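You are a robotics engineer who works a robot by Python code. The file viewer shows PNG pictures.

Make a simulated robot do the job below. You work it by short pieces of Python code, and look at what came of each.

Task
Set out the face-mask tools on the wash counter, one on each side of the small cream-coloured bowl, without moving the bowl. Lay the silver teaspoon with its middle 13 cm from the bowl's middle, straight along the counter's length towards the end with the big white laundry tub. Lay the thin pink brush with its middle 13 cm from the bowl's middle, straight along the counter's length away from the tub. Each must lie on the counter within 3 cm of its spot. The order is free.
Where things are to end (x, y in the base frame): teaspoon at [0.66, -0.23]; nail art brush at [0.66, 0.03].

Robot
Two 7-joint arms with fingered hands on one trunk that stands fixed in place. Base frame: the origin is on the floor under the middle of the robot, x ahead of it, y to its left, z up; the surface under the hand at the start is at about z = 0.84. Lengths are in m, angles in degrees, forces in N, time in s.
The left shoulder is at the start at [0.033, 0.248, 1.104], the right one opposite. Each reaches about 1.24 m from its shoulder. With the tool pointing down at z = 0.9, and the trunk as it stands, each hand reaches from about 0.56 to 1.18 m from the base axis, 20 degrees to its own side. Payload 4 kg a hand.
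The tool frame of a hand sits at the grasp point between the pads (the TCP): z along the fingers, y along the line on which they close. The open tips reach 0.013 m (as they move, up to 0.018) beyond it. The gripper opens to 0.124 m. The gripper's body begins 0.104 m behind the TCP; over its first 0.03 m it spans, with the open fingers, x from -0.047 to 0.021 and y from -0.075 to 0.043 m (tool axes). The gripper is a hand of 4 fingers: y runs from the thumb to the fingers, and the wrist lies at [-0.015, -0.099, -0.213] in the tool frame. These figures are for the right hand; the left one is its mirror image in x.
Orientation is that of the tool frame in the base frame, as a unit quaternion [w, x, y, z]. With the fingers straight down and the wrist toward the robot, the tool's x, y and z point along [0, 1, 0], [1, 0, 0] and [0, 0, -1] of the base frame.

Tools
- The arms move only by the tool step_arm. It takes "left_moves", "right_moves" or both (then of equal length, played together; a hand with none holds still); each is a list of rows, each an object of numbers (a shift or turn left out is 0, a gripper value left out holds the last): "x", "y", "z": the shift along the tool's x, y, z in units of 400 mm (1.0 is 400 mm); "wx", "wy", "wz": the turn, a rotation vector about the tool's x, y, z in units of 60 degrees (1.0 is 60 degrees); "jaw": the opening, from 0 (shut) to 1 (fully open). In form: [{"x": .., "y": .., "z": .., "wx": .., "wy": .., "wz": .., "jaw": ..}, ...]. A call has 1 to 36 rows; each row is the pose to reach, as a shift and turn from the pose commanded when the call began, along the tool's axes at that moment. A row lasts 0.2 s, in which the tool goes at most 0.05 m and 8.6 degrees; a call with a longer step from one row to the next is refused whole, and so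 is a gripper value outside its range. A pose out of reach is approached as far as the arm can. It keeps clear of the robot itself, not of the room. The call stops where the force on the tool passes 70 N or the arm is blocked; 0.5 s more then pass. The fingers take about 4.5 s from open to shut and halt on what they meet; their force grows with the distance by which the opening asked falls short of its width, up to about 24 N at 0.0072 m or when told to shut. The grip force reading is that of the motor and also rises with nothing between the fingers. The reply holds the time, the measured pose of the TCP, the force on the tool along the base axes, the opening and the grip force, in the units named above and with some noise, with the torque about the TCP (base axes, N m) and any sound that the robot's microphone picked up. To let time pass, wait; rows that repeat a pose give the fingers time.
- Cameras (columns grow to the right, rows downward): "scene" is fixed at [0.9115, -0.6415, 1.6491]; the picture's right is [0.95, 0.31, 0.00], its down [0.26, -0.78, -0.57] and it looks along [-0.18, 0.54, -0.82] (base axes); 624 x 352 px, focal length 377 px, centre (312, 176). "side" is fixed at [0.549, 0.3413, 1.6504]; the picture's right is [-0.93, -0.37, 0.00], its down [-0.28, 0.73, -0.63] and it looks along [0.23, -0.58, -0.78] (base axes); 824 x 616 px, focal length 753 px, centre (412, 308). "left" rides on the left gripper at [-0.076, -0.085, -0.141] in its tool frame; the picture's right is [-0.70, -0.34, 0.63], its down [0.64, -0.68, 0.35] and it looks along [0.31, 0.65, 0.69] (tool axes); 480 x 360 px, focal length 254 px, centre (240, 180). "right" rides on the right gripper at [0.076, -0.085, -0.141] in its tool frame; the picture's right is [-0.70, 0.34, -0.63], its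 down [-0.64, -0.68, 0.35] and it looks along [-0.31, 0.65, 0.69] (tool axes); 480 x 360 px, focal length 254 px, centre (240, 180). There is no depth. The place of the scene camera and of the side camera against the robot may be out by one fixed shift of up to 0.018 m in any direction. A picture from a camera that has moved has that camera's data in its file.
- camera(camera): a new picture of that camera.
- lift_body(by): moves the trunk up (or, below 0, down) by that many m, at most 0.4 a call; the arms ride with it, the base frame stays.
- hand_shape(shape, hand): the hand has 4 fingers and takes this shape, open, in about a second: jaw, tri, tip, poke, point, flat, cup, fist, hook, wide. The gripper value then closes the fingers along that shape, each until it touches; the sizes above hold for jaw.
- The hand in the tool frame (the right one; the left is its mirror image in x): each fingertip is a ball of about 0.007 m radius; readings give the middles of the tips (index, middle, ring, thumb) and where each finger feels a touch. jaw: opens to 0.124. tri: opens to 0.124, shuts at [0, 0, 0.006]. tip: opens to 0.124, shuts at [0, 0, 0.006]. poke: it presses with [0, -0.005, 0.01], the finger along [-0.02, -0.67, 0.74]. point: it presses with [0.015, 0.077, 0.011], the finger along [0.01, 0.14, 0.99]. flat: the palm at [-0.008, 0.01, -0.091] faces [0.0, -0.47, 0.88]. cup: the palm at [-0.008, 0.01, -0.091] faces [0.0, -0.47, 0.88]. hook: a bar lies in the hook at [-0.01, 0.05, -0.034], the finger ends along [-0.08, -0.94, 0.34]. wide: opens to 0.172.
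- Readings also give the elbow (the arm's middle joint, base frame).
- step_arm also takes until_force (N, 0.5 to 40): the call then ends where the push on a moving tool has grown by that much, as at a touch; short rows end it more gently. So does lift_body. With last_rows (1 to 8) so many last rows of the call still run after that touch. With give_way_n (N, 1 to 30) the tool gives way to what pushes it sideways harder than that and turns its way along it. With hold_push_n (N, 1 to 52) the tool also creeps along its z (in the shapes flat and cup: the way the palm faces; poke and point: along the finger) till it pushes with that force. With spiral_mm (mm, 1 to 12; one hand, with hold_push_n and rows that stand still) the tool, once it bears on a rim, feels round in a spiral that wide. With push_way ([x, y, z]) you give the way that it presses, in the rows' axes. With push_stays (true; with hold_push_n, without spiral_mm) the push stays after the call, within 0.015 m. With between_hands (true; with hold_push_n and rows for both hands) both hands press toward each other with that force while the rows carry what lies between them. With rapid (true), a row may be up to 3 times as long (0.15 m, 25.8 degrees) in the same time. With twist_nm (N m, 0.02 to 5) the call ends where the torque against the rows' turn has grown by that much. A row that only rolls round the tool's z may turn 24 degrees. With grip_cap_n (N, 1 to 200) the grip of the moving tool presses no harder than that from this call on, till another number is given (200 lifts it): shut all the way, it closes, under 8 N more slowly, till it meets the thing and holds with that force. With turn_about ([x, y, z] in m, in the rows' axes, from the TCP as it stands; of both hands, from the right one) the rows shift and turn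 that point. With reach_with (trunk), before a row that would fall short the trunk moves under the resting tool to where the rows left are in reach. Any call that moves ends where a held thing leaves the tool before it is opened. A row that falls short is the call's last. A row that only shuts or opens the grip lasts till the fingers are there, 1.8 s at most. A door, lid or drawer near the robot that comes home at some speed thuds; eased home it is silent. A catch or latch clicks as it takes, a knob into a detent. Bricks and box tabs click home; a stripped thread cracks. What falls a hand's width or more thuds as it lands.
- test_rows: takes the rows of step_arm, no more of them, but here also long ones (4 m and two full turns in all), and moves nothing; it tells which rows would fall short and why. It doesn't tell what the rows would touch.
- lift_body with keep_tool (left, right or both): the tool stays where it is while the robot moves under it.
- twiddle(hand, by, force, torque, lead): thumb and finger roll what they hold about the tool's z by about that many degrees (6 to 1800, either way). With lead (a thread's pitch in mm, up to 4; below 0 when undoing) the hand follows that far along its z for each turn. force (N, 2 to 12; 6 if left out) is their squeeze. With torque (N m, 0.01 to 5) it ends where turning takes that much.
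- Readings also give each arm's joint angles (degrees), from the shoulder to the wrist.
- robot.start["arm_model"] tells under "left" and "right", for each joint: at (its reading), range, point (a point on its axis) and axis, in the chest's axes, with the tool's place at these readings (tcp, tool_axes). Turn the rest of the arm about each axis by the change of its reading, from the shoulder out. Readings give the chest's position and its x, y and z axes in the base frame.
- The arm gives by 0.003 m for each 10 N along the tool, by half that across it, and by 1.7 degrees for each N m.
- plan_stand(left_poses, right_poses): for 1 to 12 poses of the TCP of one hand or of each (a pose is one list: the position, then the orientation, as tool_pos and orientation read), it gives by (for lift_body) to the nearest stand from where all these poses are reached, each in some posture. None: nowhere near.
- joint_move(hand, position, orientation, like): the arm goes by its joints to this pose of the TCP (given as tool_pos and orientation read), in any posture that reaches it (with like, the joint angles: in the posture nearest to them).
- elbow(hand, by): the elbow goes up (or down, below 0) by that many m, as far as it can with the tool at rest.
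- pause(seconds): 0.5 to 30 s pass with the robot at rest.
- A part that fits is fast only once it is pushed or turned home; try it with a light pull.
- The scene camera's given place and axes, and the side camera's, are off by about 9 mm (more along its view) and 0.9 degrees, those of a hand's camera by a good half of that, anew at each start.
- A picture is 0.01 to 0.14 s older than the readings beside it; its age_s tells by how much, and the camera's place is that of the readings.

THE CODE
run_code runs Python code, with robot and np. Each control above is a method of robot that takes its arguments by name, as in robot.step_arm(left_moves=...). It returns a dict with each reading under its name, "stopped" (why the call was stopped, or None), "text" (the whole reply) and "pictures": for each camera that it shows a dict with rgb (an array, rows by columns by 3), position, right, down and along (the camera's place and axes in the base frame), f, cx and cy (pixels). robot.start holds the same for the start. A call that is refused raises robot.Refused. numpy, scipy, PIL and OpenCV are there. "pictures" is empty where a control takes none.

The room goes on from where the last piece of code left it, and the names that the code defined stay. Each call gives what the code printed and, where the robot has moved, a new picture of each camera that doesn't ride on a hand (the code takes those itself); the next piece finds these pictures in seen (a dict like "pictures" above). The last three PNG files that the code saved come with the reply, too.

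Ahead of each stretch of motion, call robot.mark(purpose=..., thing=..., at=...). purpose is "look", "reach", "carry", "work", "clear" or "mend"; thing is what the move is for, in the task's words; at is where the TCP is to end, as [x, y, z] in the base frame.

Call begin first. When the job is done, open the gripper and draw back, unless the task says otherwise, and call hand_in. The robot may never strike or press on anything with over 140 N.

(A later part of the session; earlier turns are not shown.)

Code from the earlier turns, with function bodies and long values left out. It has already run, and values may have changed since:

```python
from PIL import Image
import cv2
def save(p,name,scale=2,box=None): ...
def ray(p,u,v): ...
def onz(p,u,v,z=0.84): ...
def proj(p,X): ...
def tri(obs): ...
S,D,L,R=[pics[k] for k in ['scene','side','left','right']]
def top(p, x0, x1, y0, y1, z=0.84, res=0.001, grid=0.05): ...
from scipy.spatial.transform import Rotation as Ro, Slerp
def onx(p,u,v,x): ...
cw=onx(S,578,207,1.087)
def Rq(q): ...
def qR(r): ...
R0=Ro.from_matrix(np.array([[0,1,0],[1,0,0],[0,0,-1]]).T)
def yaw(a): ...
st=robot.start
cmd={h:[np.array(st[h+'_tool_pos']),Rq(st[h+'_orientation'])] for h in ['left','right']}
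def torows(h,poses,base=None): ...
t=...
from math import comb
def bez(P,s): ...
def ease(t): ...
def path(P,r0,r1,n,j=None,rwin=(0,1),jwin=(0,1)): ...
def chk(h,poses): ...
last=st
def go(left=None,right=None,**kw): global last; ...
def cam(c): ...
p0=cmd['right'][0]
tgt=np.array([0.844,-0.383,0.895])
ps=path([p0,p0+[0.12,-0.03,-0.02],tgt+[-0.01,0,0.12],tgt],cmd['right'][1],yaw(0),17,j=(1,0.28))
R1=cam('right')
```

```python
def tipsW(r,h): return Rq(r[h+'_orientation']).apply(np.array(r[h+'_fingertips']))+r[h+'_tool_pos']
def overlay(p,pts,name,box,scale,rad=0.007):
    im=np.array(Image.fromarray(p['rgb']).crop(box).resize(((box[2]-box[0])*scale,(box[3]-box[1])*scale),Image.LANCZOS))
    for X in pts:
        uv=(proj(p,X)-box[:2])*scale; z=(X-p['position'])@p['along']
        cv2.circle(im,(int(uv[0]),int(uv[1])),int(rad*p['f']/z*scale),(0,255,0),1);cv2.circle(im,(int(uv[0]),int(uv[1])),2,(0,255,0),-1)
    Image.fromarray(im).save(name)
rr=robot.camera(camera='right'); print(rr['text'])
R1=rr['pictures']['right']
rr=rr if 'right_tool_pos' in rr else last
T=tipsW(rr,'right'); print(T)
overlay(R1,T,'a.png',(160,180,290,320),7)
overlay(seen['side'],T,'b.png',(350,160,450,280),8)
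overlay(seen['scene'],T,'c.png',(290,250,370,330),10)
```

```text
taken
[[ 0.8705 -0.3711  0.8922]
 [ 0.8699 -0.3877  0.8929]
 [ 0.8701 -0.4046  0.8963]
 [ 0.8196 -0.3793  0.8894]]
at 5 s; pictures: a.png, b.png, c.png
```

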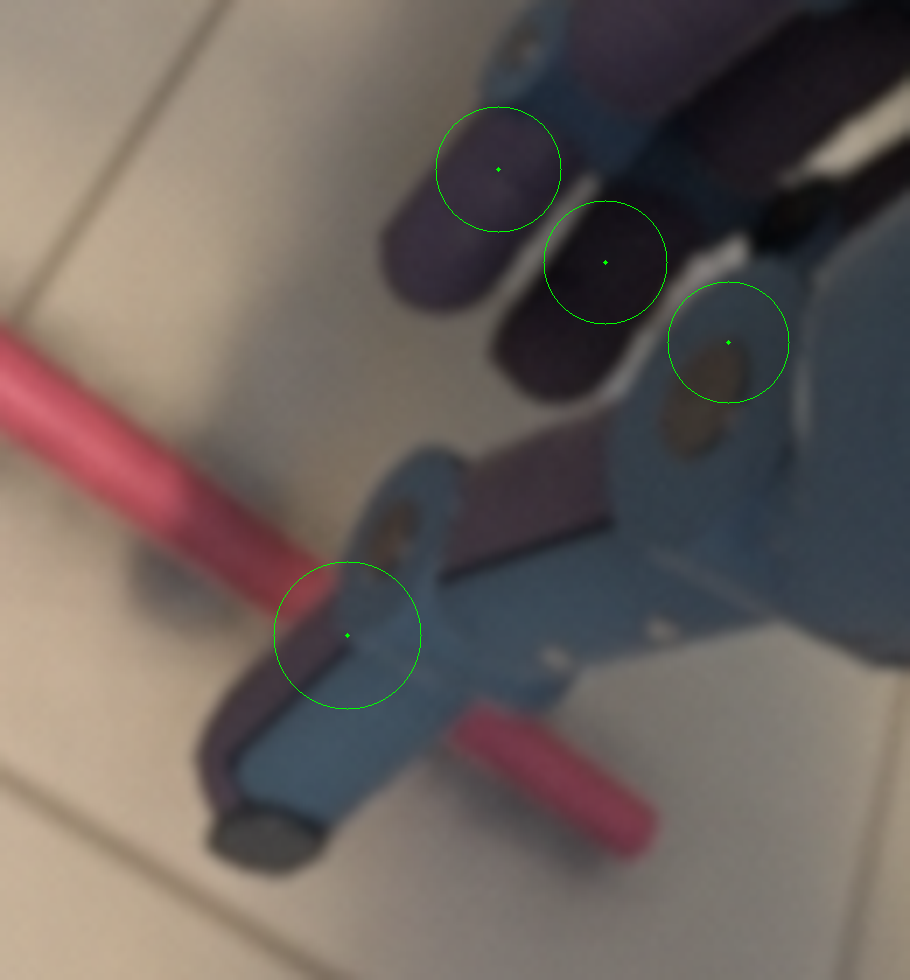

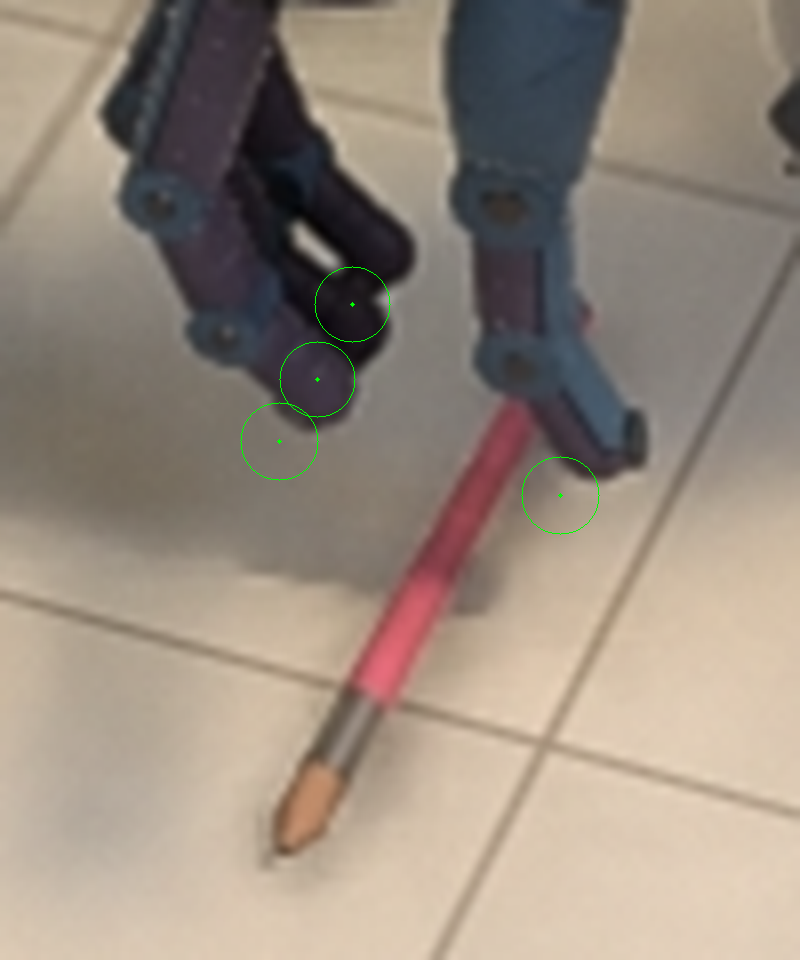

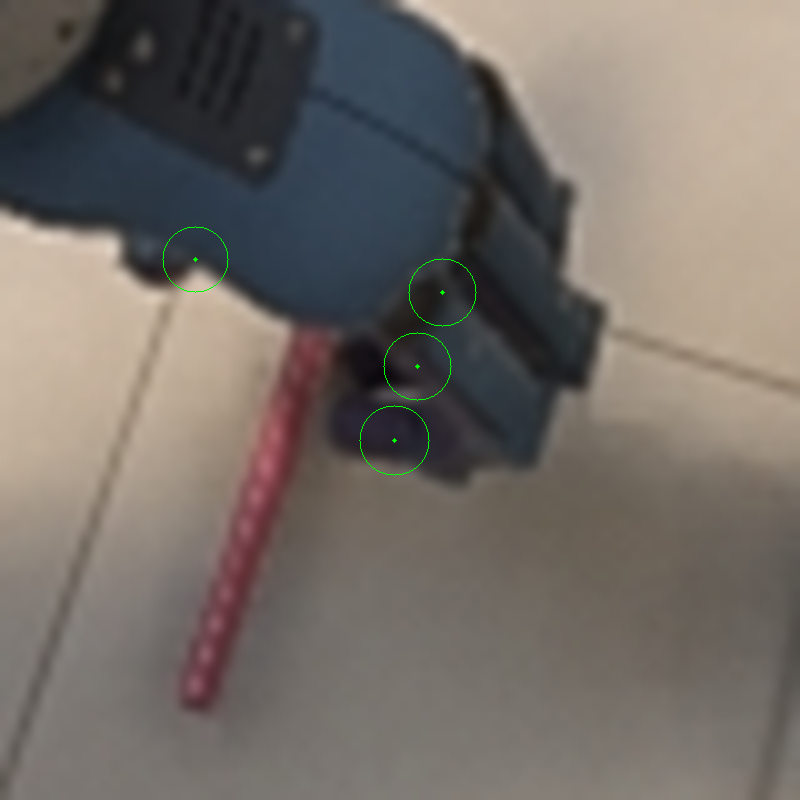

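```python
from scipy.ndimage import map_coordinates, gaussian_filter1d
from scipy.optimize import least_squares
def samp(p,X):
    d=X-p['position'];zz=d@p['along']
    u=p['cx']+p['f']*(d@p['right'])/zz; v=p['cy']+p['f']*(d@p['down'])/zz
    H,W=p['rgb'].shape[:2]
    if (zz<=0).any() or u.min()<2 or v.min()<2 or u.max()>W-2 or v.max()>H-2: return None
    return np.stack([map_coordinates(p['rgb'][...,c].astype(float),[v-0.5,u-0.5],order=1) for c in range(3)],-1)
def lines(p,z=0.84):
    out=[];off=np.arange(-0.022,0.0221,0.0005);al=np.arange(-0.012,0.0121,0.002)
    for ax in (0,1):
        for i in (range(0,3) if ax==0 else range(-3,3)):
            c=(0.66 if ax==0 else -0.055)+0.15*i
            others=[(-0.055 if ax==0 else 0.66)+0.15*k+o for k in (range(-4,3) if ax==0 else range(-1,3)) for o in (0.04,0.075,0.11)]
            for o in others:
                if ax==1 and (o<0.56 or o>1.05): continue
                A,B=np.meshgrid(c+off,o+al,indexing='ij')
                X=np.stack([A,B,np.full_like(A,z)] if ax==0 else [B,A,np.full_like(A,z)],-1)
                s=samp(p,X)
                if s is None: continue
                if s.mean(-1).min()<85: continue
                rb=(s[...,0]/s[...,1]); 
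                if rb.max()>1.2 or rb.min()<0.95: continue
                g=s.mean(-1).mean(1); e=gaussian_filter1d(g,10,mode='nearest')-gaussian_filter1d(g,2,mode='nearest')
                k=np.argmax(e)
                if k<6 or k>len(e)-7 or e[k]<4: continue
                e2=e.copy();e2[max(0,k-10):k+11]=0
                if e2.max()>0.45*e[k]: continue
                dk=0.5*(e[k-1]-e[k+1])/(e[k-1]-2*e[k]+e[k+1]); cc=c+off[k]+dk*0.0005
                uv=proj(p,[cc,o,z] if ax==0 else [o,cc,z]); out.append((ax,i,uv))
    return out
def adj(p,x):
    M=np.array([p['right'],p['down'],p['along']]).T
    M2=M@Ro.from_rotvec(x[3:]).as_matrix()
    q=dict(p);q['position']=p['position']+M@x[:3];q['right'],q['down'],q['along']=M2.T
    return q
views=[(0,S),(1,D),(2,L),(3,R),(3,R1)]
LO=[(c,p,lines(p)) for c,p in views]; print([len(l[2]) for l in LO])
TL=tipsW(st,'left');TR=tipsW(st,'right')
overlay(L,TL,'a.png',(170,130,270,220),8)
overlay(R,TR,'b.png',(210,130,310,220),8)
overlay(S,TL,'c.png',(320,30,410,95),10)
overlay(D,TR,'d.png',(540,110,730,210),5)
a,b,c,d=[Image.open(n+'.png') for n in 'abcd']
im=Image.new('RGB',(1900,1370));im.paste(a,(0,0));im.paste(b,(900,0));im.paste(c,(0,720));im.paste(d,(900,720));im.save('e.png')
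import os
for n in 'abcd': os.remove(n+'.png')
```

```text
[61, 48, 13, 43, 9]
at 5 s; pictures: e.png
```

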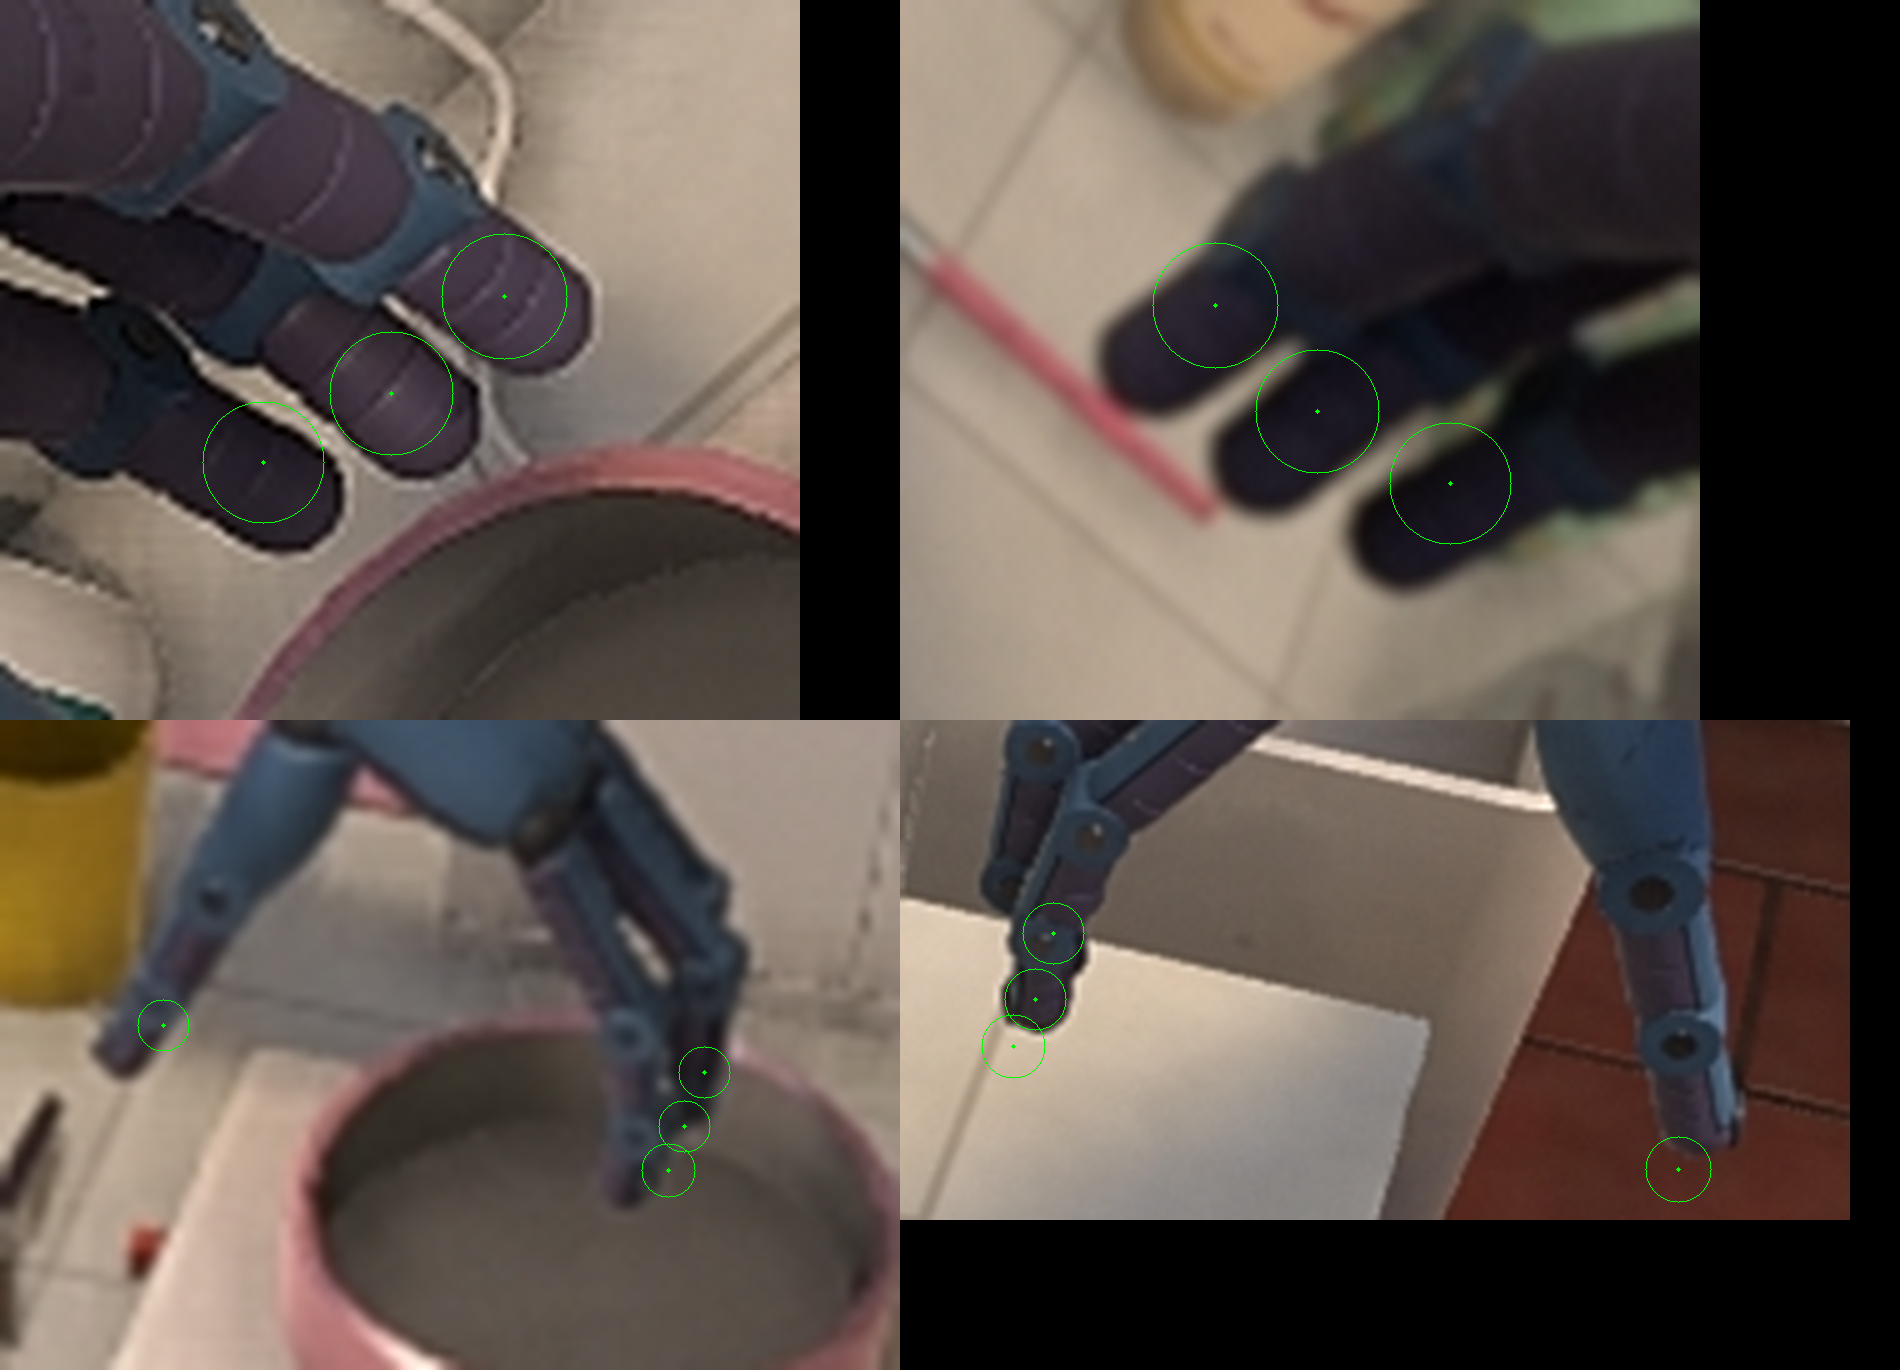

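```python
def px(box,sc,u,v): return np.array([box[0]+u/sc,box[1]+v/sc])
dn=np.array([-0.25,0,-0.97]);dm=np.array([-0.7,0,-0.7]);dt=np.array([-0.5,0,-0.86])
FO=[(2,L,TL[0],dn,px((170,130),8,532,314),.7),(2,L,TL[1],dn,px((170,130),8,420,418),.7),(2,L,TL[2],dn,px((170,130),8,286,492),.7),
(3,R,TR[0],dn,px((210,130),8,260,355),.7),(3,R,TR[1],dn,px((210,130),8,372,457),.7),(3,R,TR[2],dn,px((210,130),8,506,530),.7),
(3,R1,T[0],dm,px((160,180),7,440,252),1.5),(3,R1,T[1],dm,px((160,180),7,553,343),1.5),
(1,D,T[0],dm,px((350,160),8,315,392),1),(1,D,T[1],dm,px((350,160),8,353,330),1),(1,D,T[3],dt,px((350,160),8,598,440),1.5),
(0,S,TL[0],dn,px((320,30),10,625,466),.7),(0,S,TL[3],dt,px((320,30),10,118,332),1),
(1,D,TR[0],dn,px((540,110),5,136,280),1),(1,D,TR[3],dt,px((540,110),5,792,400),1.5),(0,S,T[0],dm,px((290,250),10,362,425),1)]
def res(x):
    cs=x[:24].reshape(4,6);gx,gy,pit,z,ang,dl=x[24:30];o=[]
    for c,p,ls in LO:
        q=adj(p,cs[c])
        for ax,i,uv in ls:
            X=onz(q,*uv,z)[:2]-[gx,gy]; X=[X[0]+ang*X[1],X[1]-ang*X[0]]
            o.append((X[ax]-pit*i)/0.001)
    for c,p,X,d,uv,s in FO: o+=list((proj(adj(p,cs[c]),X+d*dl)-uv)/s)
    for c in range(4):
        o+=list(cs[c][:3]/(0.01 if c<2 else 0.003))+list(cs[c][3:]/np.radians(0.55 if c<2 else 0.3))
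    o+=[ang/0.005,dl/0.003]
    return np.array(o)
x0=np.r_[np.zeros(24),0.66,-0.055,0.15,0.84,0,0]
sol=least_squares(res,x0,loss='soft_l1',x_scale=0.001);X=sol.x;CS=X[:24].reshape(4,6)
print(CS,X[24:]);e=res(X);n=sum(len(l[2]) for l in LO);print(np.median(abs(e[:n])),np.round(e[n:],1))
zc=X[27]
for nm,ob in [('tip',[(0,S,825/2.5,641/2.5),(1,D,386,267),(3,R,503/2.5,378/2.5),(3,R1,273/2.5,497/2.5)]),('end',[(0,S,775/2.5,801/2.5),(1,D,422,198),(3,R,623/2.5,486/2.5),(3,R1,631/2.5,749/2.5)])]:
    print(nm,tri([(adj(p,CS[c]),u,v) for c,p,u,v in ob]))
```

```text
[[ 0.0158  0.0006 -0.0092  0.0016 -0.0118  0.0095]
 [-0.0067  0.0056  0.0006 -0.0063  0.0017  0.0118]
 [ 0.0004 -0.0009  0.011  -0.0032 -0.0031 -0.0007]
 [ 0.0013 -0.0028  0.0102  0.0016  0.0065  0.0113]] [ 0.6652 -0.0504  0.1495  0.8375  0.0003  0.0048]
0.12008753706117814 [  0.8   0.5  -0.3  -0.2  -0.2  -0.7   0.1  -0.2  -0.6   0.9   0.1   0.8
   0.2  -0.9   0.4  -0.5  -0.   -0.2  -0.1  -0.2  -0.5   0.3   0.6   0.3
   0.9  -0.3  -0.6   0.9   1.7  -0.2   4.1 -14.1   1.6   0.1  -0.9   0.2
  -1.2   1.   -0.7   0.6   0.1  -0.7   0.2   1.2   0.1  -0.3   3.7  -0.6
  -0.6  -0.1   0.4  -0.9   3.4   0.3   1.2   2.2   0.1   1.6]
tip (array([ 0.8478, -0.3053,  0.8417]), [array([-0.1,  0.1]), array([-0.3, -0.5]), array([-0.3,  0. ]), array([ 0. , -0.1])])
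end (array([ 0.8481, -0.4542,  0.8427]), [array([-0.5,  0.2]), array([-0.2,  0.2]), array([ 0.2, -0.2]), array([-0.2, -0.7])])
at 5 s; pictures: none, as the robot has not moved
```

```python
FO[-1]=(0,S,T[2],dm,px((290,250),10,362,425),1)
sol=least_squares(res,X,loss='soft_l1',x_scale=0.001);X=sol.x;CS=X[:24].reshape(4,6);print(CS,X[24:])
def sync(h): cmd[h]=[np.array(last[h+'_tool_pos']),Rq(last[h+'_orientation'])]
sync('right')
robot.mark(purpose='reach',thing='thin pink brush',at=[0.847,-0.381,0.853])
ps=[([0.847,-0.381,z],yaw(0),j) for z,j in zip([0.892,0.887,0.882,0.877,0.872,0.867,0.863,0.860,0.858,0.856,0.8545,0.853,0.8515,0.850,0.8485],[0.28]*15)]
r=go(right=ps,until_force=2.5)
R2=cam('right');save(R2,'right.png',2.5)
save(cam('side'),'a.png',8,(350,170,450,280))
```

```text
[[ 0.0151  0.0012 -0.0098  0.002  -0.011   0.0093]
 [-0.0069  0.0054  0.0002 -0.0063  0.0017  0.0118]
 [ 0.0001 -0.0012  0.0108 -0.0034 -0.0029 -0.0008]
 [ 0.0016 -0.003   0.0102  0.0013  0.0066  0.0112]] [ 0.6653 -0.0505  0.1496  0.8376  0.0003  0.0043]
time_s: 8.2
left_tool_pos: [0.7853, 0.1559, 1.0083]
left_orientation: [-0.002, 0.708, 0.707, -0.001]
left_wrist_force: [1.0, 0.4, -0.1]
left_ft_torque: [0.0, -0.01, -0.01]
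left_finger_gap: 0.1237
left_gripper_force: 0.1
left_shape: jaw
left_fingertips: [[-0.0084, 0.0686, 0.0052], [0.0091, 0.0692, 0.0045], [0.0252, 0.0703, -0.0006], [-0.0002, -0.069, 0.0007]]
left_joint angles: [67.8, 26.2, -35.2, 105.9, 36.8, -109.0, 40.8]
left_elbow: [0.4659, 0.4601, 0.9044]
right_tool_pos: [0.8451, -0.3823, 0.8532]
right_orientation: [0.0, 0.707, 0.708, -0.005]
right_wrist_force: [-0.6, 0.4, 1.9]
right_ft_torque: [0.0, 0.04, -0.02]
right_finger_gap: 0.036
right_gripper_force: 0.0
right_shape: jaw
right_fingertips: [[0.0083, 0.0255, 0.0046], [-0.0083, 0.0249, 0.0038], [-0.0252, 0.0251, 0.0003], [0.0, -0.0259, 0.0065]]
right_touch: [-, -, -, [-0.0004, -0.0259, 0.0129]]
right_joint angles: [67.5, 52.0, -52.6, 95.9, 52.0, -75.0, 35.7]
right_elbow: [0.3432, -0.6388, 0.9594]
right joints allow a turn about the tool's z of: [140.0, -190.0]
trunk travel left (down, up): [-0.265, 0.213]
chest position: [-0.0005, -0.0012, 1.106]
chest axes: [[0.9934, 0.0002, -0.1151], [0.0, 1.0, 0.0015], [0.1151, -0.0015, 0.9934]]
stopped in row 15 (right hand): the force on the tool changed by as much as was asked; the commanded pose now lies on the row's line, as far along as the tool got
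at 8 s; pictures: scene, side, right.png, a.png
```

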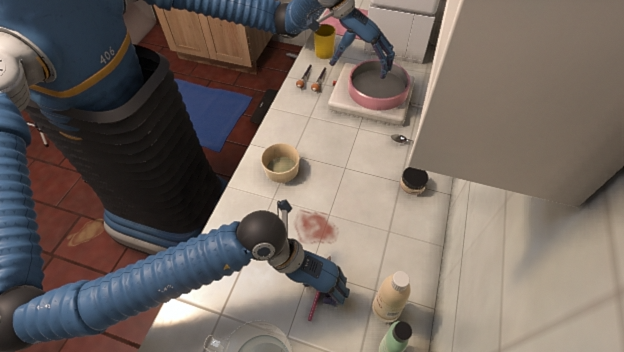

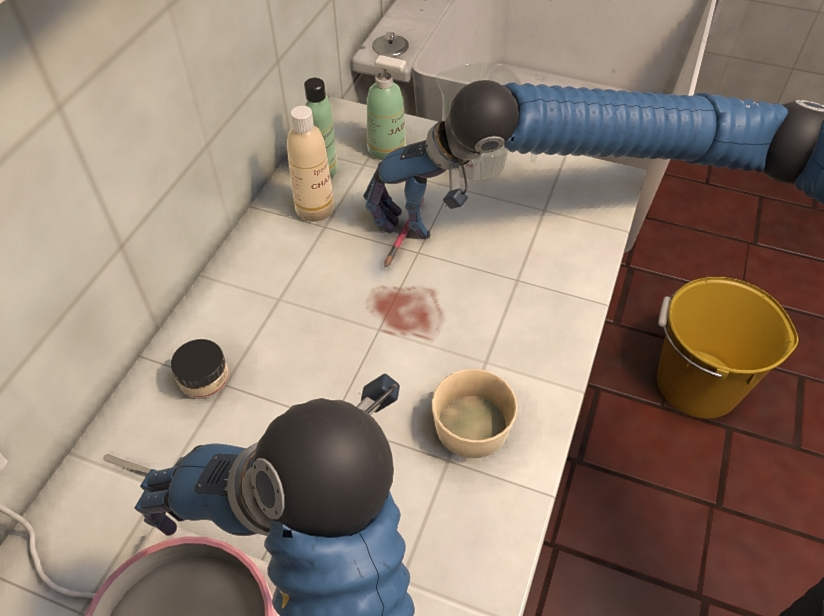

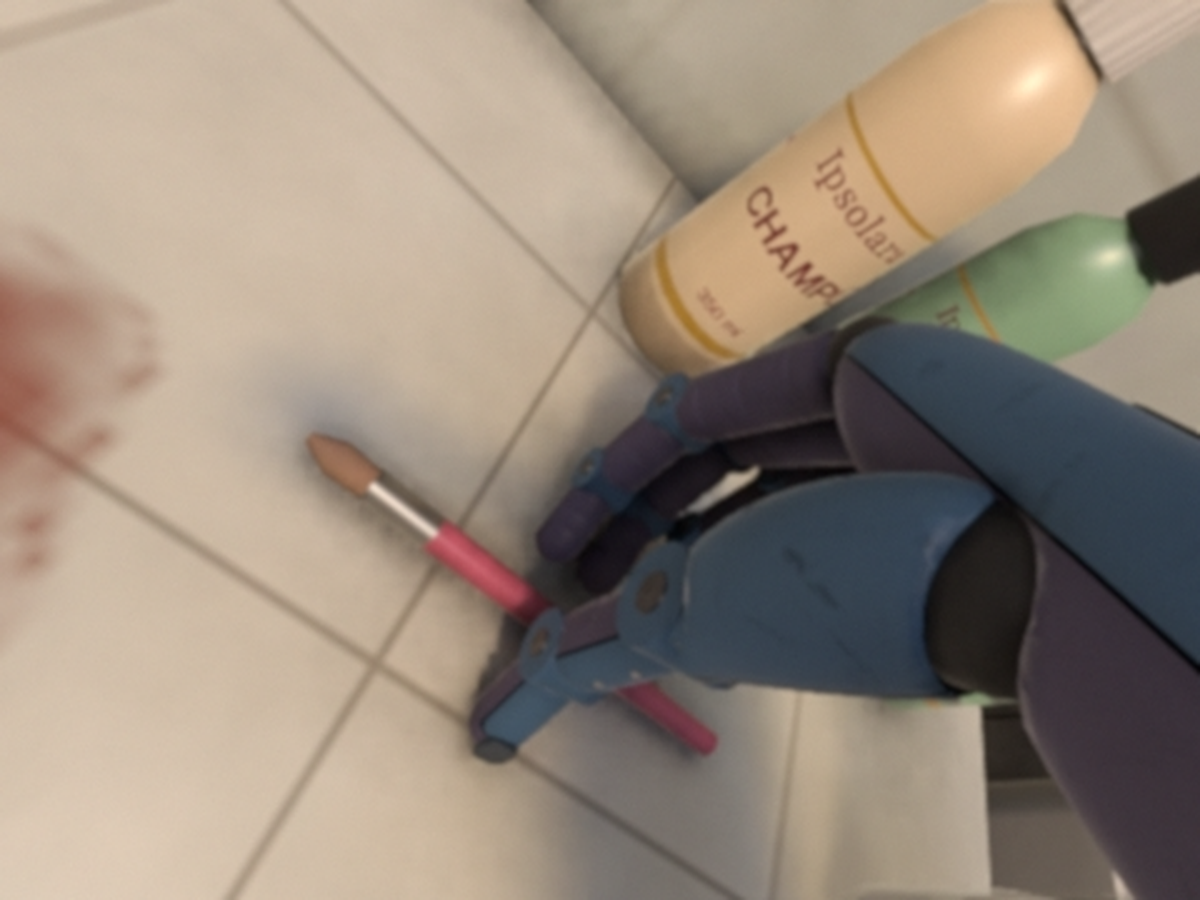

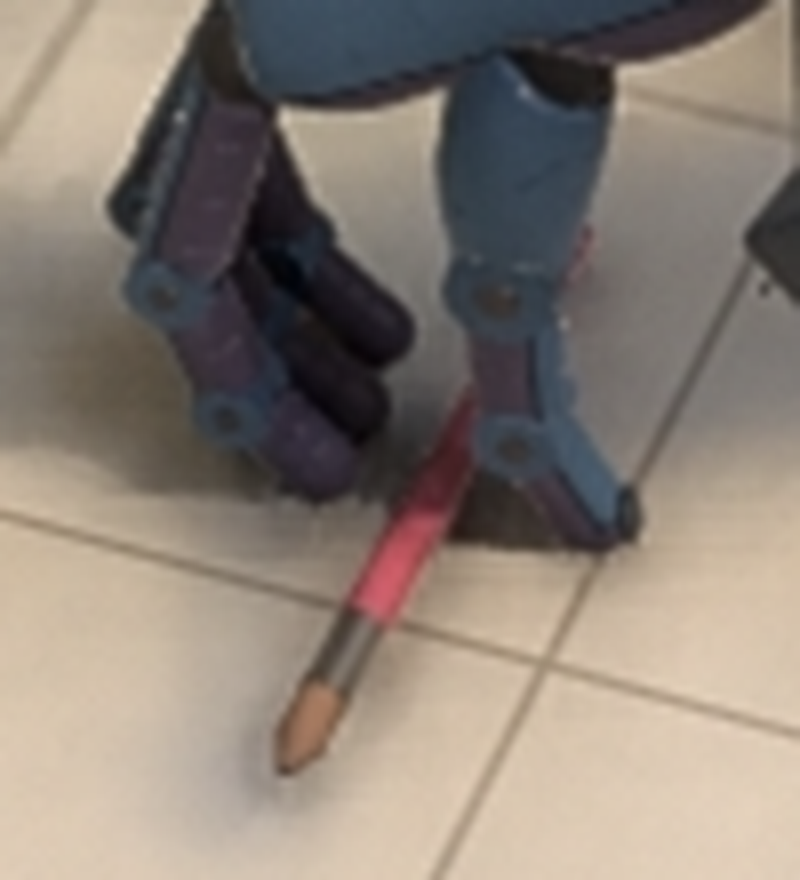

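```python
sync('right');p,rq=cmd['right']
r=go(right=[(p+[0.0005,0,-0.0003],rq,0.0)]*8,grip_cap_n=8)
R3=cam('right');save(R3,'right.png',2.5)
save(cam('side'),'a.png',8,(350,170,450,280))
```

```text
time_s: 11.4
left_tool_pos: [0.7851, 0.156, 1.0085]
left_orientation: [-0.002, 0.708, 0.707, -0.001]
left_wrist_force: [-0.7, 0.5, -0.1]
left_mean force: [-0.39, 0.03, -0.3]
left_ft_torque: [-0.02, 0.0, -0.01]
left_finger_gap: 0.1237
left_gripper_force: 0.0
left_shape: jaw
left_fingertips: [[-0.0084, 0.0686, 0.0052], [0.0091, 0.0692, 0.0045], [0.0252, 0.0703, -0.0006], [-0.0002, -0.069, 0.0007]]
left_joint angles: [67.8, 26.2, -35.2, 105.9, 36.8, -109.0, 40.8]
left_elbow: [0.4659, 0.4601, 0.9044]
right_tool_pos: [0.846, -0.3822, 0.8545]
right_orientation: [0.0, 0.706, 0.708, -0.003]
right_wrist_force: [-0.4, -0.6, 3.2]
right_mean force: [-0.34, -0.27, 3.06]
right_ft_torque: [-0.03, 0.04, -0.01]
right_finger_gap: 0.0052
right_gripper_force: 5.1
right_shape: jaw
right_fingertips: [[0.0081, 0.0068, 0.0055], [-0.0086, 0.0083, 0.0038], [-0.0261, 0.0058, 0.0002], [-0.0001, -0.011, 0.0073]]
right_touch: [[0.0088, 0.0033, 0.0072], [-0.0086, 0.0031, 0.0069], [-0.0294, 0.0035, 0.0076], [-0.0001, -0.0055, 0.0082]]
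right_joint angles: [67.5, 52.0, -52.6, 95.9, 52.0, -75.0, 35.8]
right_elbow: [0.3432, -0.6388, 0.9594]
right joints allow a turn about the tool's z of: [140.0, -190.0]
trunk travel left (down, up): [-0.265, 0.213]
chest position: [-0.0007, -0.0012, 1.1061]
chest axes: [[0.9934, 0.0002, -0.1149], [0.0, 1.0, 0.0015], [0.1149, -0.0014, 0.9934]]
at 11 s; pictures: scene, side, right.png, a.png
```

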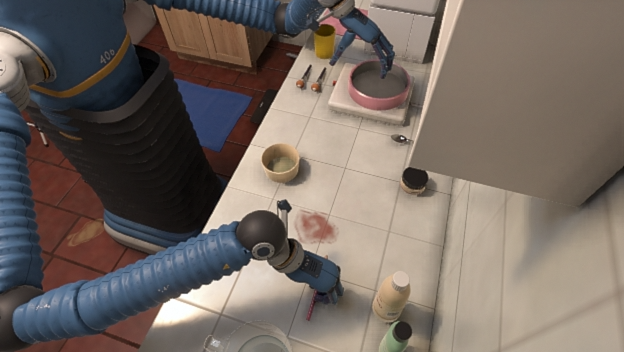

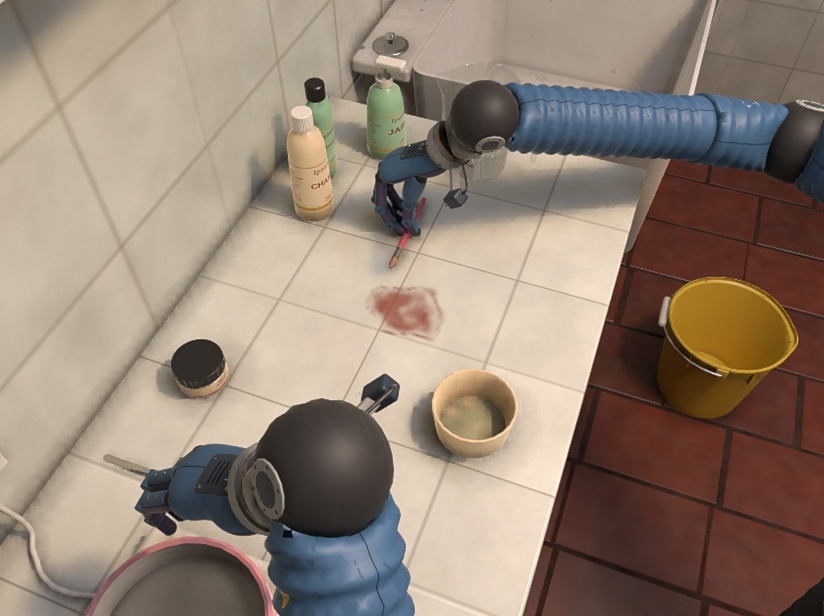

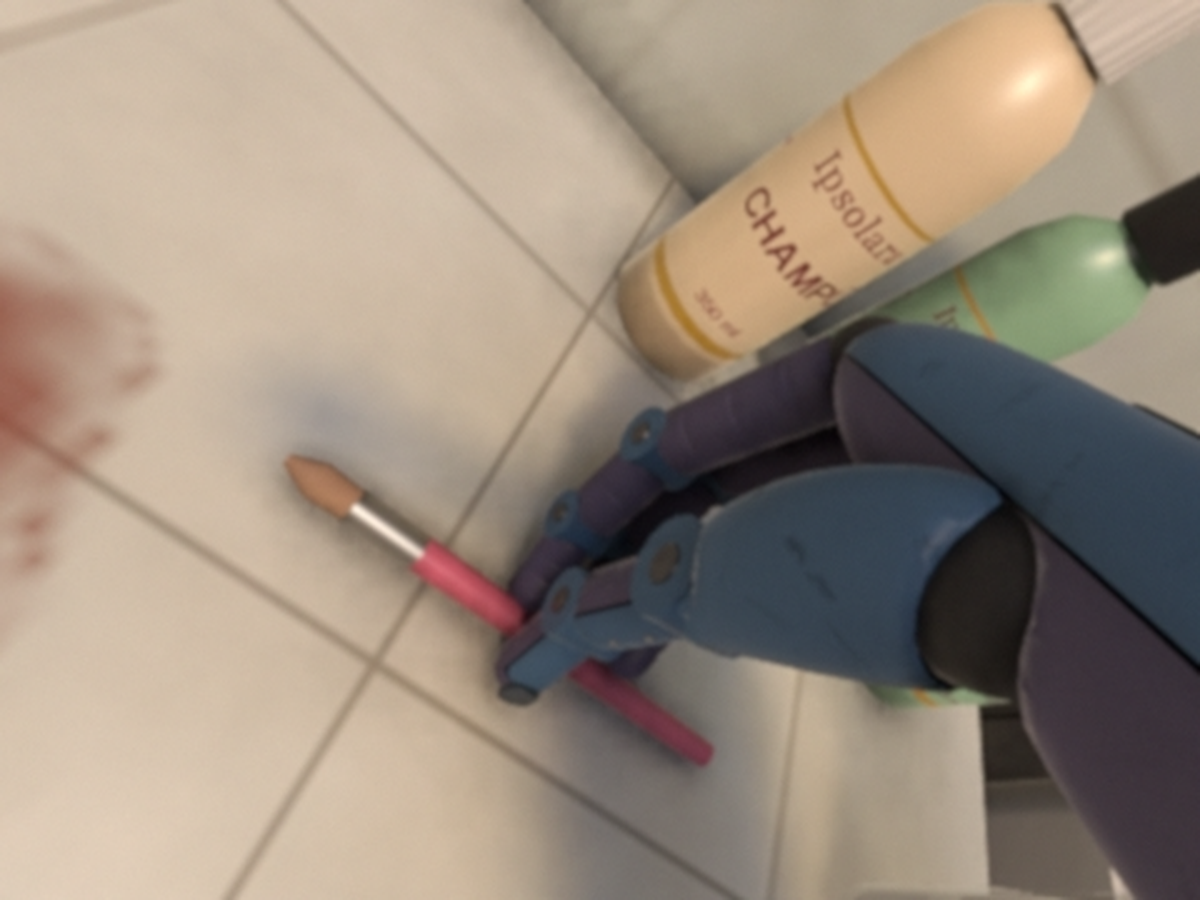

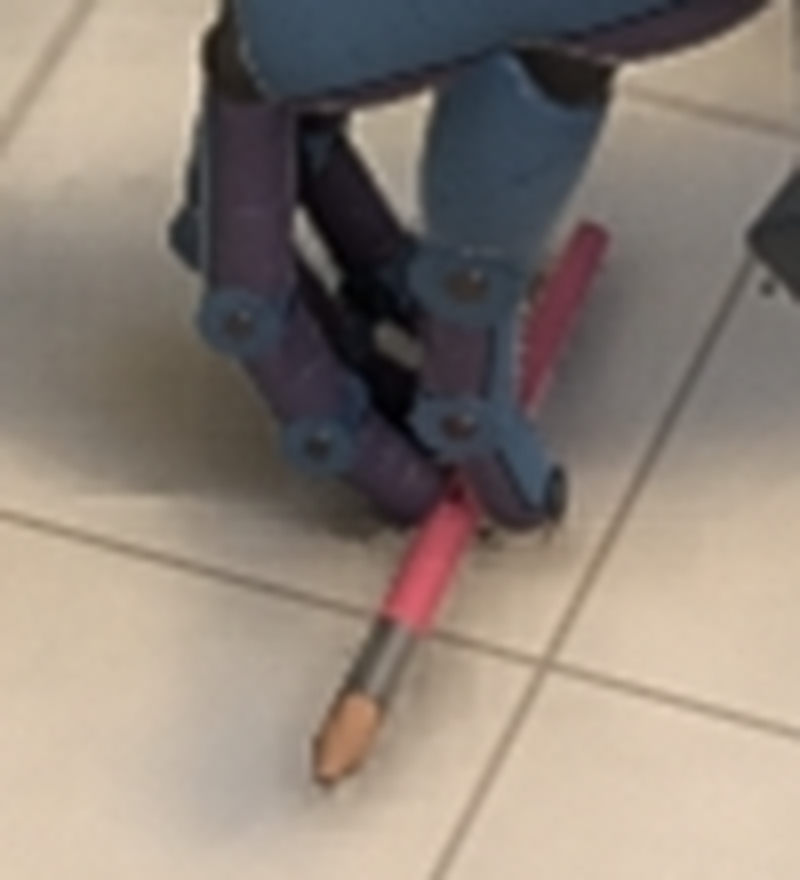

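```python
Sa,Da=adj(S,CS[0]),adj(D,CS[1])
print('bowl rim centre',tri([(Sa,701/2.5,396/2.5),(Da,474.3,406)]))
sync('right');p,rq=cmd['right']
tgt=np.array([0.662,0.031,0.872])
ps=path([p,p+[0,0,0.16],[0.78,-0.17,1.0],tgt+[0,0,0.19],tgt],rq,yaw(90),24,rwin=(0.15,0.85))
chk('right',ps)
for P,Rr,_ in ps:
    pts=[P+Rr.apply([s,0,0.013]) for s in np.linspace(-0.077,0.077,9)]
    d=min(np.hypot(max(0,np.hypot(q[0]-0.66,q[1]+0.10)-0.055),max(0,q[2]-0.905)) for q in pts)
    print(np.round(P,3),round(d,3))
    assert d>0.04
print(robot.test_rows(right_moves=torows('right',ps))['text'])
robot.mark(purpose='carry',thing='thin pink brush',at=[0.662,0.031,0.855])
r=go(right=ps)
R4=cam('right');save(R4,'right.png',2.5)
```

```text
bowl rim centre (array([ 0.6533, -0.1047,  0.8852]), [array([-0.,  0.]), array([-0.2, -0. ])])
right max step 0.03912449706440968 8.351004007941256
[ 0.846 -0.382  0.857] 0.222
[ 0.846 -0.382  0.865] 0.221
[ 0.845 -0.38   0.877] 0.22
[ 0.844 -0.376  0.894] 0.216
[ 0.841 -0.368  0.914] 0.207
[ 0.836 -0.353  0.934] 0.19
[ 0.828 -0.332  0.953] 0.169
[ 0.818 -0.305  0.969] 0.145
[ 0.806 -0.274  0.981] 0.12
[ 0.793 -0.241  0.991] 0.098
[ 0.778 -0.206  0.998] 0.085
[ 0.762 -0.171  1.002] 0.084
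[ 0.746 -0.135  1.004] 0.086
[ 0.73  -0.1    1.002] 0.084
[ 0.714 -0.067  0.997] 0.079
[ 0.699 -0.037  0.988] 0.072
[ 0.685 -0.011  0.973] 0.066
[0.675 0.008 0.954] 0.065
[0.668 0.021 0.932] 0.067
[0.664 0.027 0.912] 0.072
[0.663 0.03  0.895] 0.075
[0.662 0.031 0.882] 0.076
[0.662 0.031 0.875] 0.076
[0.662 0.031 0.872] 0.076
every row is in reach
right fingertips at the last pose, as now bent (base frame): [[0.655, 0.038, 0.865], [0.672, 0.039, 0.866], [0.689, 0.037, 0.87], [0.663, 0.02, 0.863]]
time_s: 12.9
left_tool_pos: [0.7853, 0.1559, 1.0083]
left_orientation: [-0.002, 0.708, 0.707, -0.001]
left_wrist_force: [-0.6, -0.4, 0.1]
left_ft_torque: [0.01, 0.02, 0.02]
left_finger_gap: 0.1237
left_gripper_force: 0.1
left_shape: jaw
left_fingertips: [[-0.0084, 0.0686, 0.0052], [0.0091, 0.0692, 0.0045], [0.0252, 0.0703, -0.0006], [-0.0002, -0.069, 0.0007]]
left_joint angles: [67.8, 26.2, -35.2, 105.9, 36.8, -109.0, 40.8]
left_elbow: [0.4659, 0.4601, 0.9044]
right_tool_pos: [0.8426, -0.3727, 0.903]
right_orientation: [0.0, 0.702, 0.712, -0.003]
right_wrist_force: [1.2, 0.1, -0.2]
right_ft_torque: [-0.01, 0.05, -0.02]
right_finger_gap: 0.0
right_gripper_force: 3.3
right_shape: jaw
right_fingertips: [[0.0075, 0.0045, 0.0048], [-0.0088, 0.0066, 0.0044], [-0.0244, 0.0041, -0.0008], [-0.0004, -0.0039, 0.0064]]
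right_joint angles: [70.4, 51.4, -51.2, 96.8, 53.9, -78.9, 35.0]
right_elbow: [0.3559, -0.6368, 0.9725]
right joints allow a turn about the tool's z of: [150.0, -190.0]
trunk travel left (down, up): [-0.265, 0.213]
chest position: [-0.0003, -0.0013, 1.106]
chest axes: [[0.9933, 0.0001, -0.1153], [0.0, 1.0, 0.0016], [0.1153, -0.0015, 0.9933]]
stopped in row 5 (right hand): the held thing left the tool; the commanded pose is now the measured one
at 13 s; pictures: scene, side, right.png
```

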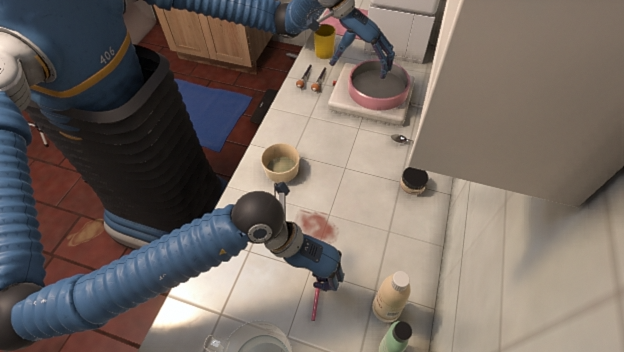

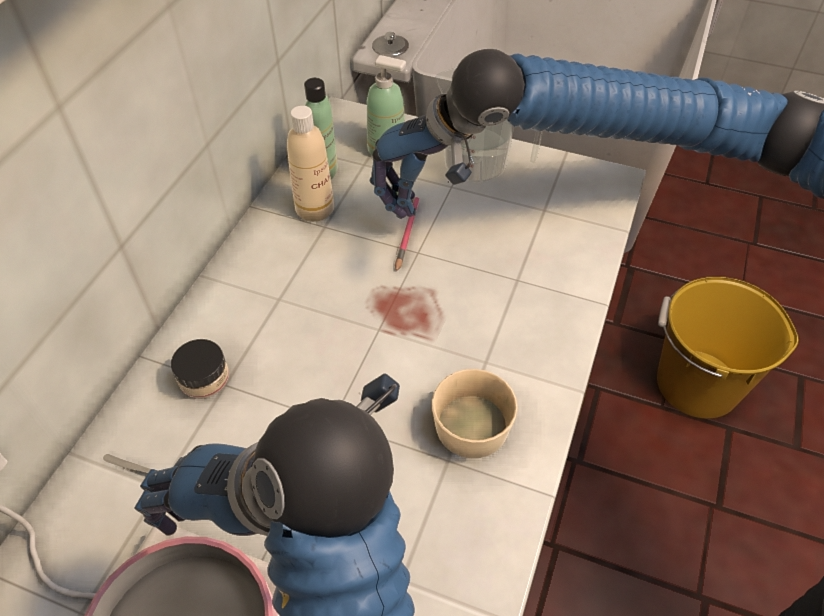

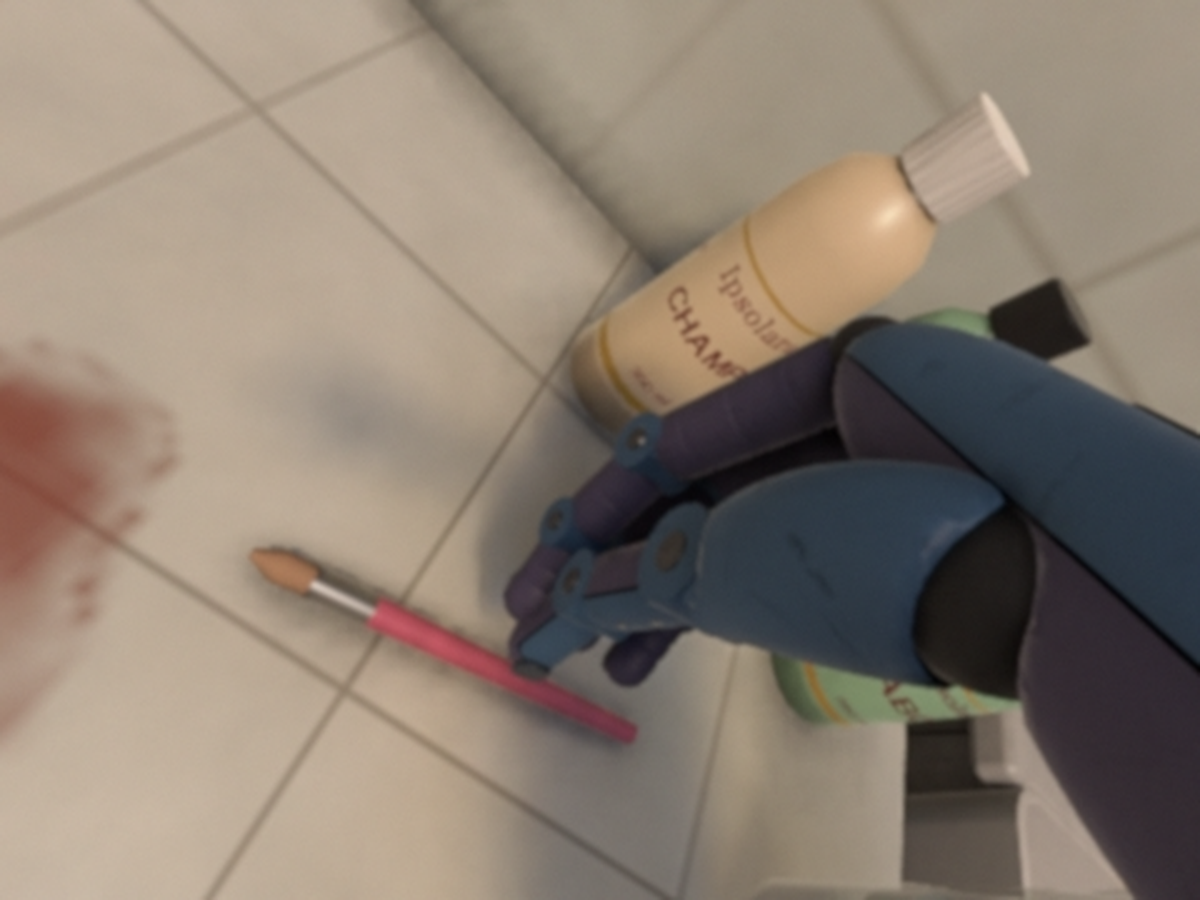

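```python
Ra=adj(R4,CS[3])
a=onz(Ra,250/2.5,555/2.5,0.8425);b=onz(Ra,636/2.5,735/2.5,0.8425)
print(a,b,onz(Da,396,271,0.8425),onz(Da,417,197,0.8425))
mid=(a+b)/2; by=np.degrees(np.arctan2(-(a-b)[0],(a-b)[1]));print(mid,by)
robot.mark(purpose='mend',thing='thin pink brush',at=[float(mid[0]),float(mid[1]),0.852])
r=robot.hand_shape(shape='tri',hand='right');last=r;print(r['text'])
sync('right');p,rq=cmd['right']
def tilt(a,tx,ty=0): return yaw(a)*Ro.from_rotvec([tx,ty,0],degrees=True)
Rg=tilt(by,6,2); print(Rg.as_matrix())
tgt=np.array([mid[0]+0.002,mid[1]-0.002,0.868])
ps=path([p,tgt+[0,0,0.02],tgt],rq,Rg,16,j=(0.9,0.21),jwin=(0,0.85))
r=go(right=ps)
print(tipsW(r,'right'))
R5=cam('right');save(R5,'right.png',2.5)
save(cam('side'),'a.png',8,(350,170,450,280))
```

```text
[ 0.8297 -0.305   0.8425] [ 0.856  -0.4537  0.8425] [ 0.831  -0.3021  0.8425] [ 0.8565 -0.4547  0.8425]
[ 0.8428 -0.3793  0.8425] 10.034027997184689
time_s: 13.8
left_tool_pos: [0.7852, 0.156, 1.0084]
left_orientation: [-0.002, 0.708, 0.707, -0.001]
left_wrist_force: [-0.2, 0.2, 1.0]
left_ft_torque: [-0.02, 0.0, 0.03]
left_finger_gap: 0.1237
left_gripper_force: 0.1
left_shape: jaw
left_fingertips: [[-0.0084, 0.0686, 0.0052], [0.0091, 0.0692, 0.0045], [0.0252, 0.0703, -0.0006], [-0.0002, -0.069, 0.0007]]
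left_joint angles: [67.8, 26.2, -35.2, 105.9, 36.8, -109.0, 40.8]
left_elbow: [0.4659, 0.4601, 0.9044]
right_tool_pos: [0.8425, -0.3725, 0.9029]
right_orientation: [-0.001, 0.702, 0.712, -0.003]
right_wrist_force: [0.3, 0.3, 0.1]
right_ft_torque: [0.02, 0.0, -0.01]
right_finger_gap: 0.1182
right_gripper_force: 0.1
right_shape: tri
right_fingertips: [[0.009, 0.0672, 0.0062], [-0.009, 0.0677, 0.0052], [-0.0238, -0.0104, -0.0635], [0.0003, -0.0667, 0.0018]]
right_joint angles: [70.4, 51.4, -51.2, 96.8, 53.9, -78.9, 35.0]
right_elbow: [0.3561, -0.6373, 0.9767]
trunk travel left (down, up): [-0.265, 0.213]
chest position: [-0.0003, -0.0013, 1.106]
chest axes: [[0.9933, 0.0002, -0.1153], [0.0, 1.0, 0.0015], [0.1153, -0.0015, 0.9933]]
[[-0.1723  0.979  -0.109 ]
 [ 0.9844  0.1751  0.0161]
 [ 0.0348 -0.1045 -0.9939]]
time_s: 17.4
left_tool_pos: [0.7853, 0.1561, 1.0083]
left_orientation: [-0.002, 0.708, 0.707, -0.001]
left_wrist_force: [0.4, 0.0, 0.0]
left_ft_torque: [0.01, -0.01, -0.01]
left_finger_gap: 0.1237
left_gripper_force: 0.0
left_shape: jaw
left_fingertips: [[-0.0084, 0.0686, 0.0052], [0.0091, 0.0692, 0.0045], [0.0252, 0.0703, -0.0006], [-0.0002, -0.069, 0.0007]]
left_joint angles: [67.8, 26.2, -35.2, 105.9, 36.8, -109.0, 40.8]
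left_elbow: [0.4659, 0.4601, 0.9044]
right_tool_pos: [0.8451, -0.3805, 0.8672]
right_orientation: [-0.045, 0.64, 0.766, -0.029]
right_wrist_force: [1.2, 0.5, 0.2]
right_ft_torque: [0.0, 0.0, 0.04]
right_finger_gap: 0.0271
right_gripper_force: 0.0
right_shape: tri
right_fingertips: [[0.0086, 0.0198, 0.0047], [-0.0084, 0.0201, 0.004], [-0.0244, -0.0108, -0.0658], [0.0007, -0.0214, 0.0059]]
right_joint angles: [69.3, 50.5, -50.9, 91.1, 62.6, -77.3, 22.1]
right_elbow: [0.3572, -0.6314, 0.9647]
right joints allow a turn about the tool's z of: [170.0, -170.0]
trunk travel left (down, up): [-0.265, 0.213]
chest position: [-0.0002, -0.0013, 1.106]
chest axes: [[0.9933, 0.0002, -0.1154], [0.0, 1.0, 0.0016], [0.1154, -0.0016, 0.9933]]
[[ 0.8625 -0.3684  0.8608]
 [ 0.8658 -0.3851  0.8609]
 [ 0.8458 -0.4073  0.9329]
 [ 0.8234 -0.3836  0.8635]]
at 17 s; pictures: scene, side, right.png, a.png
```

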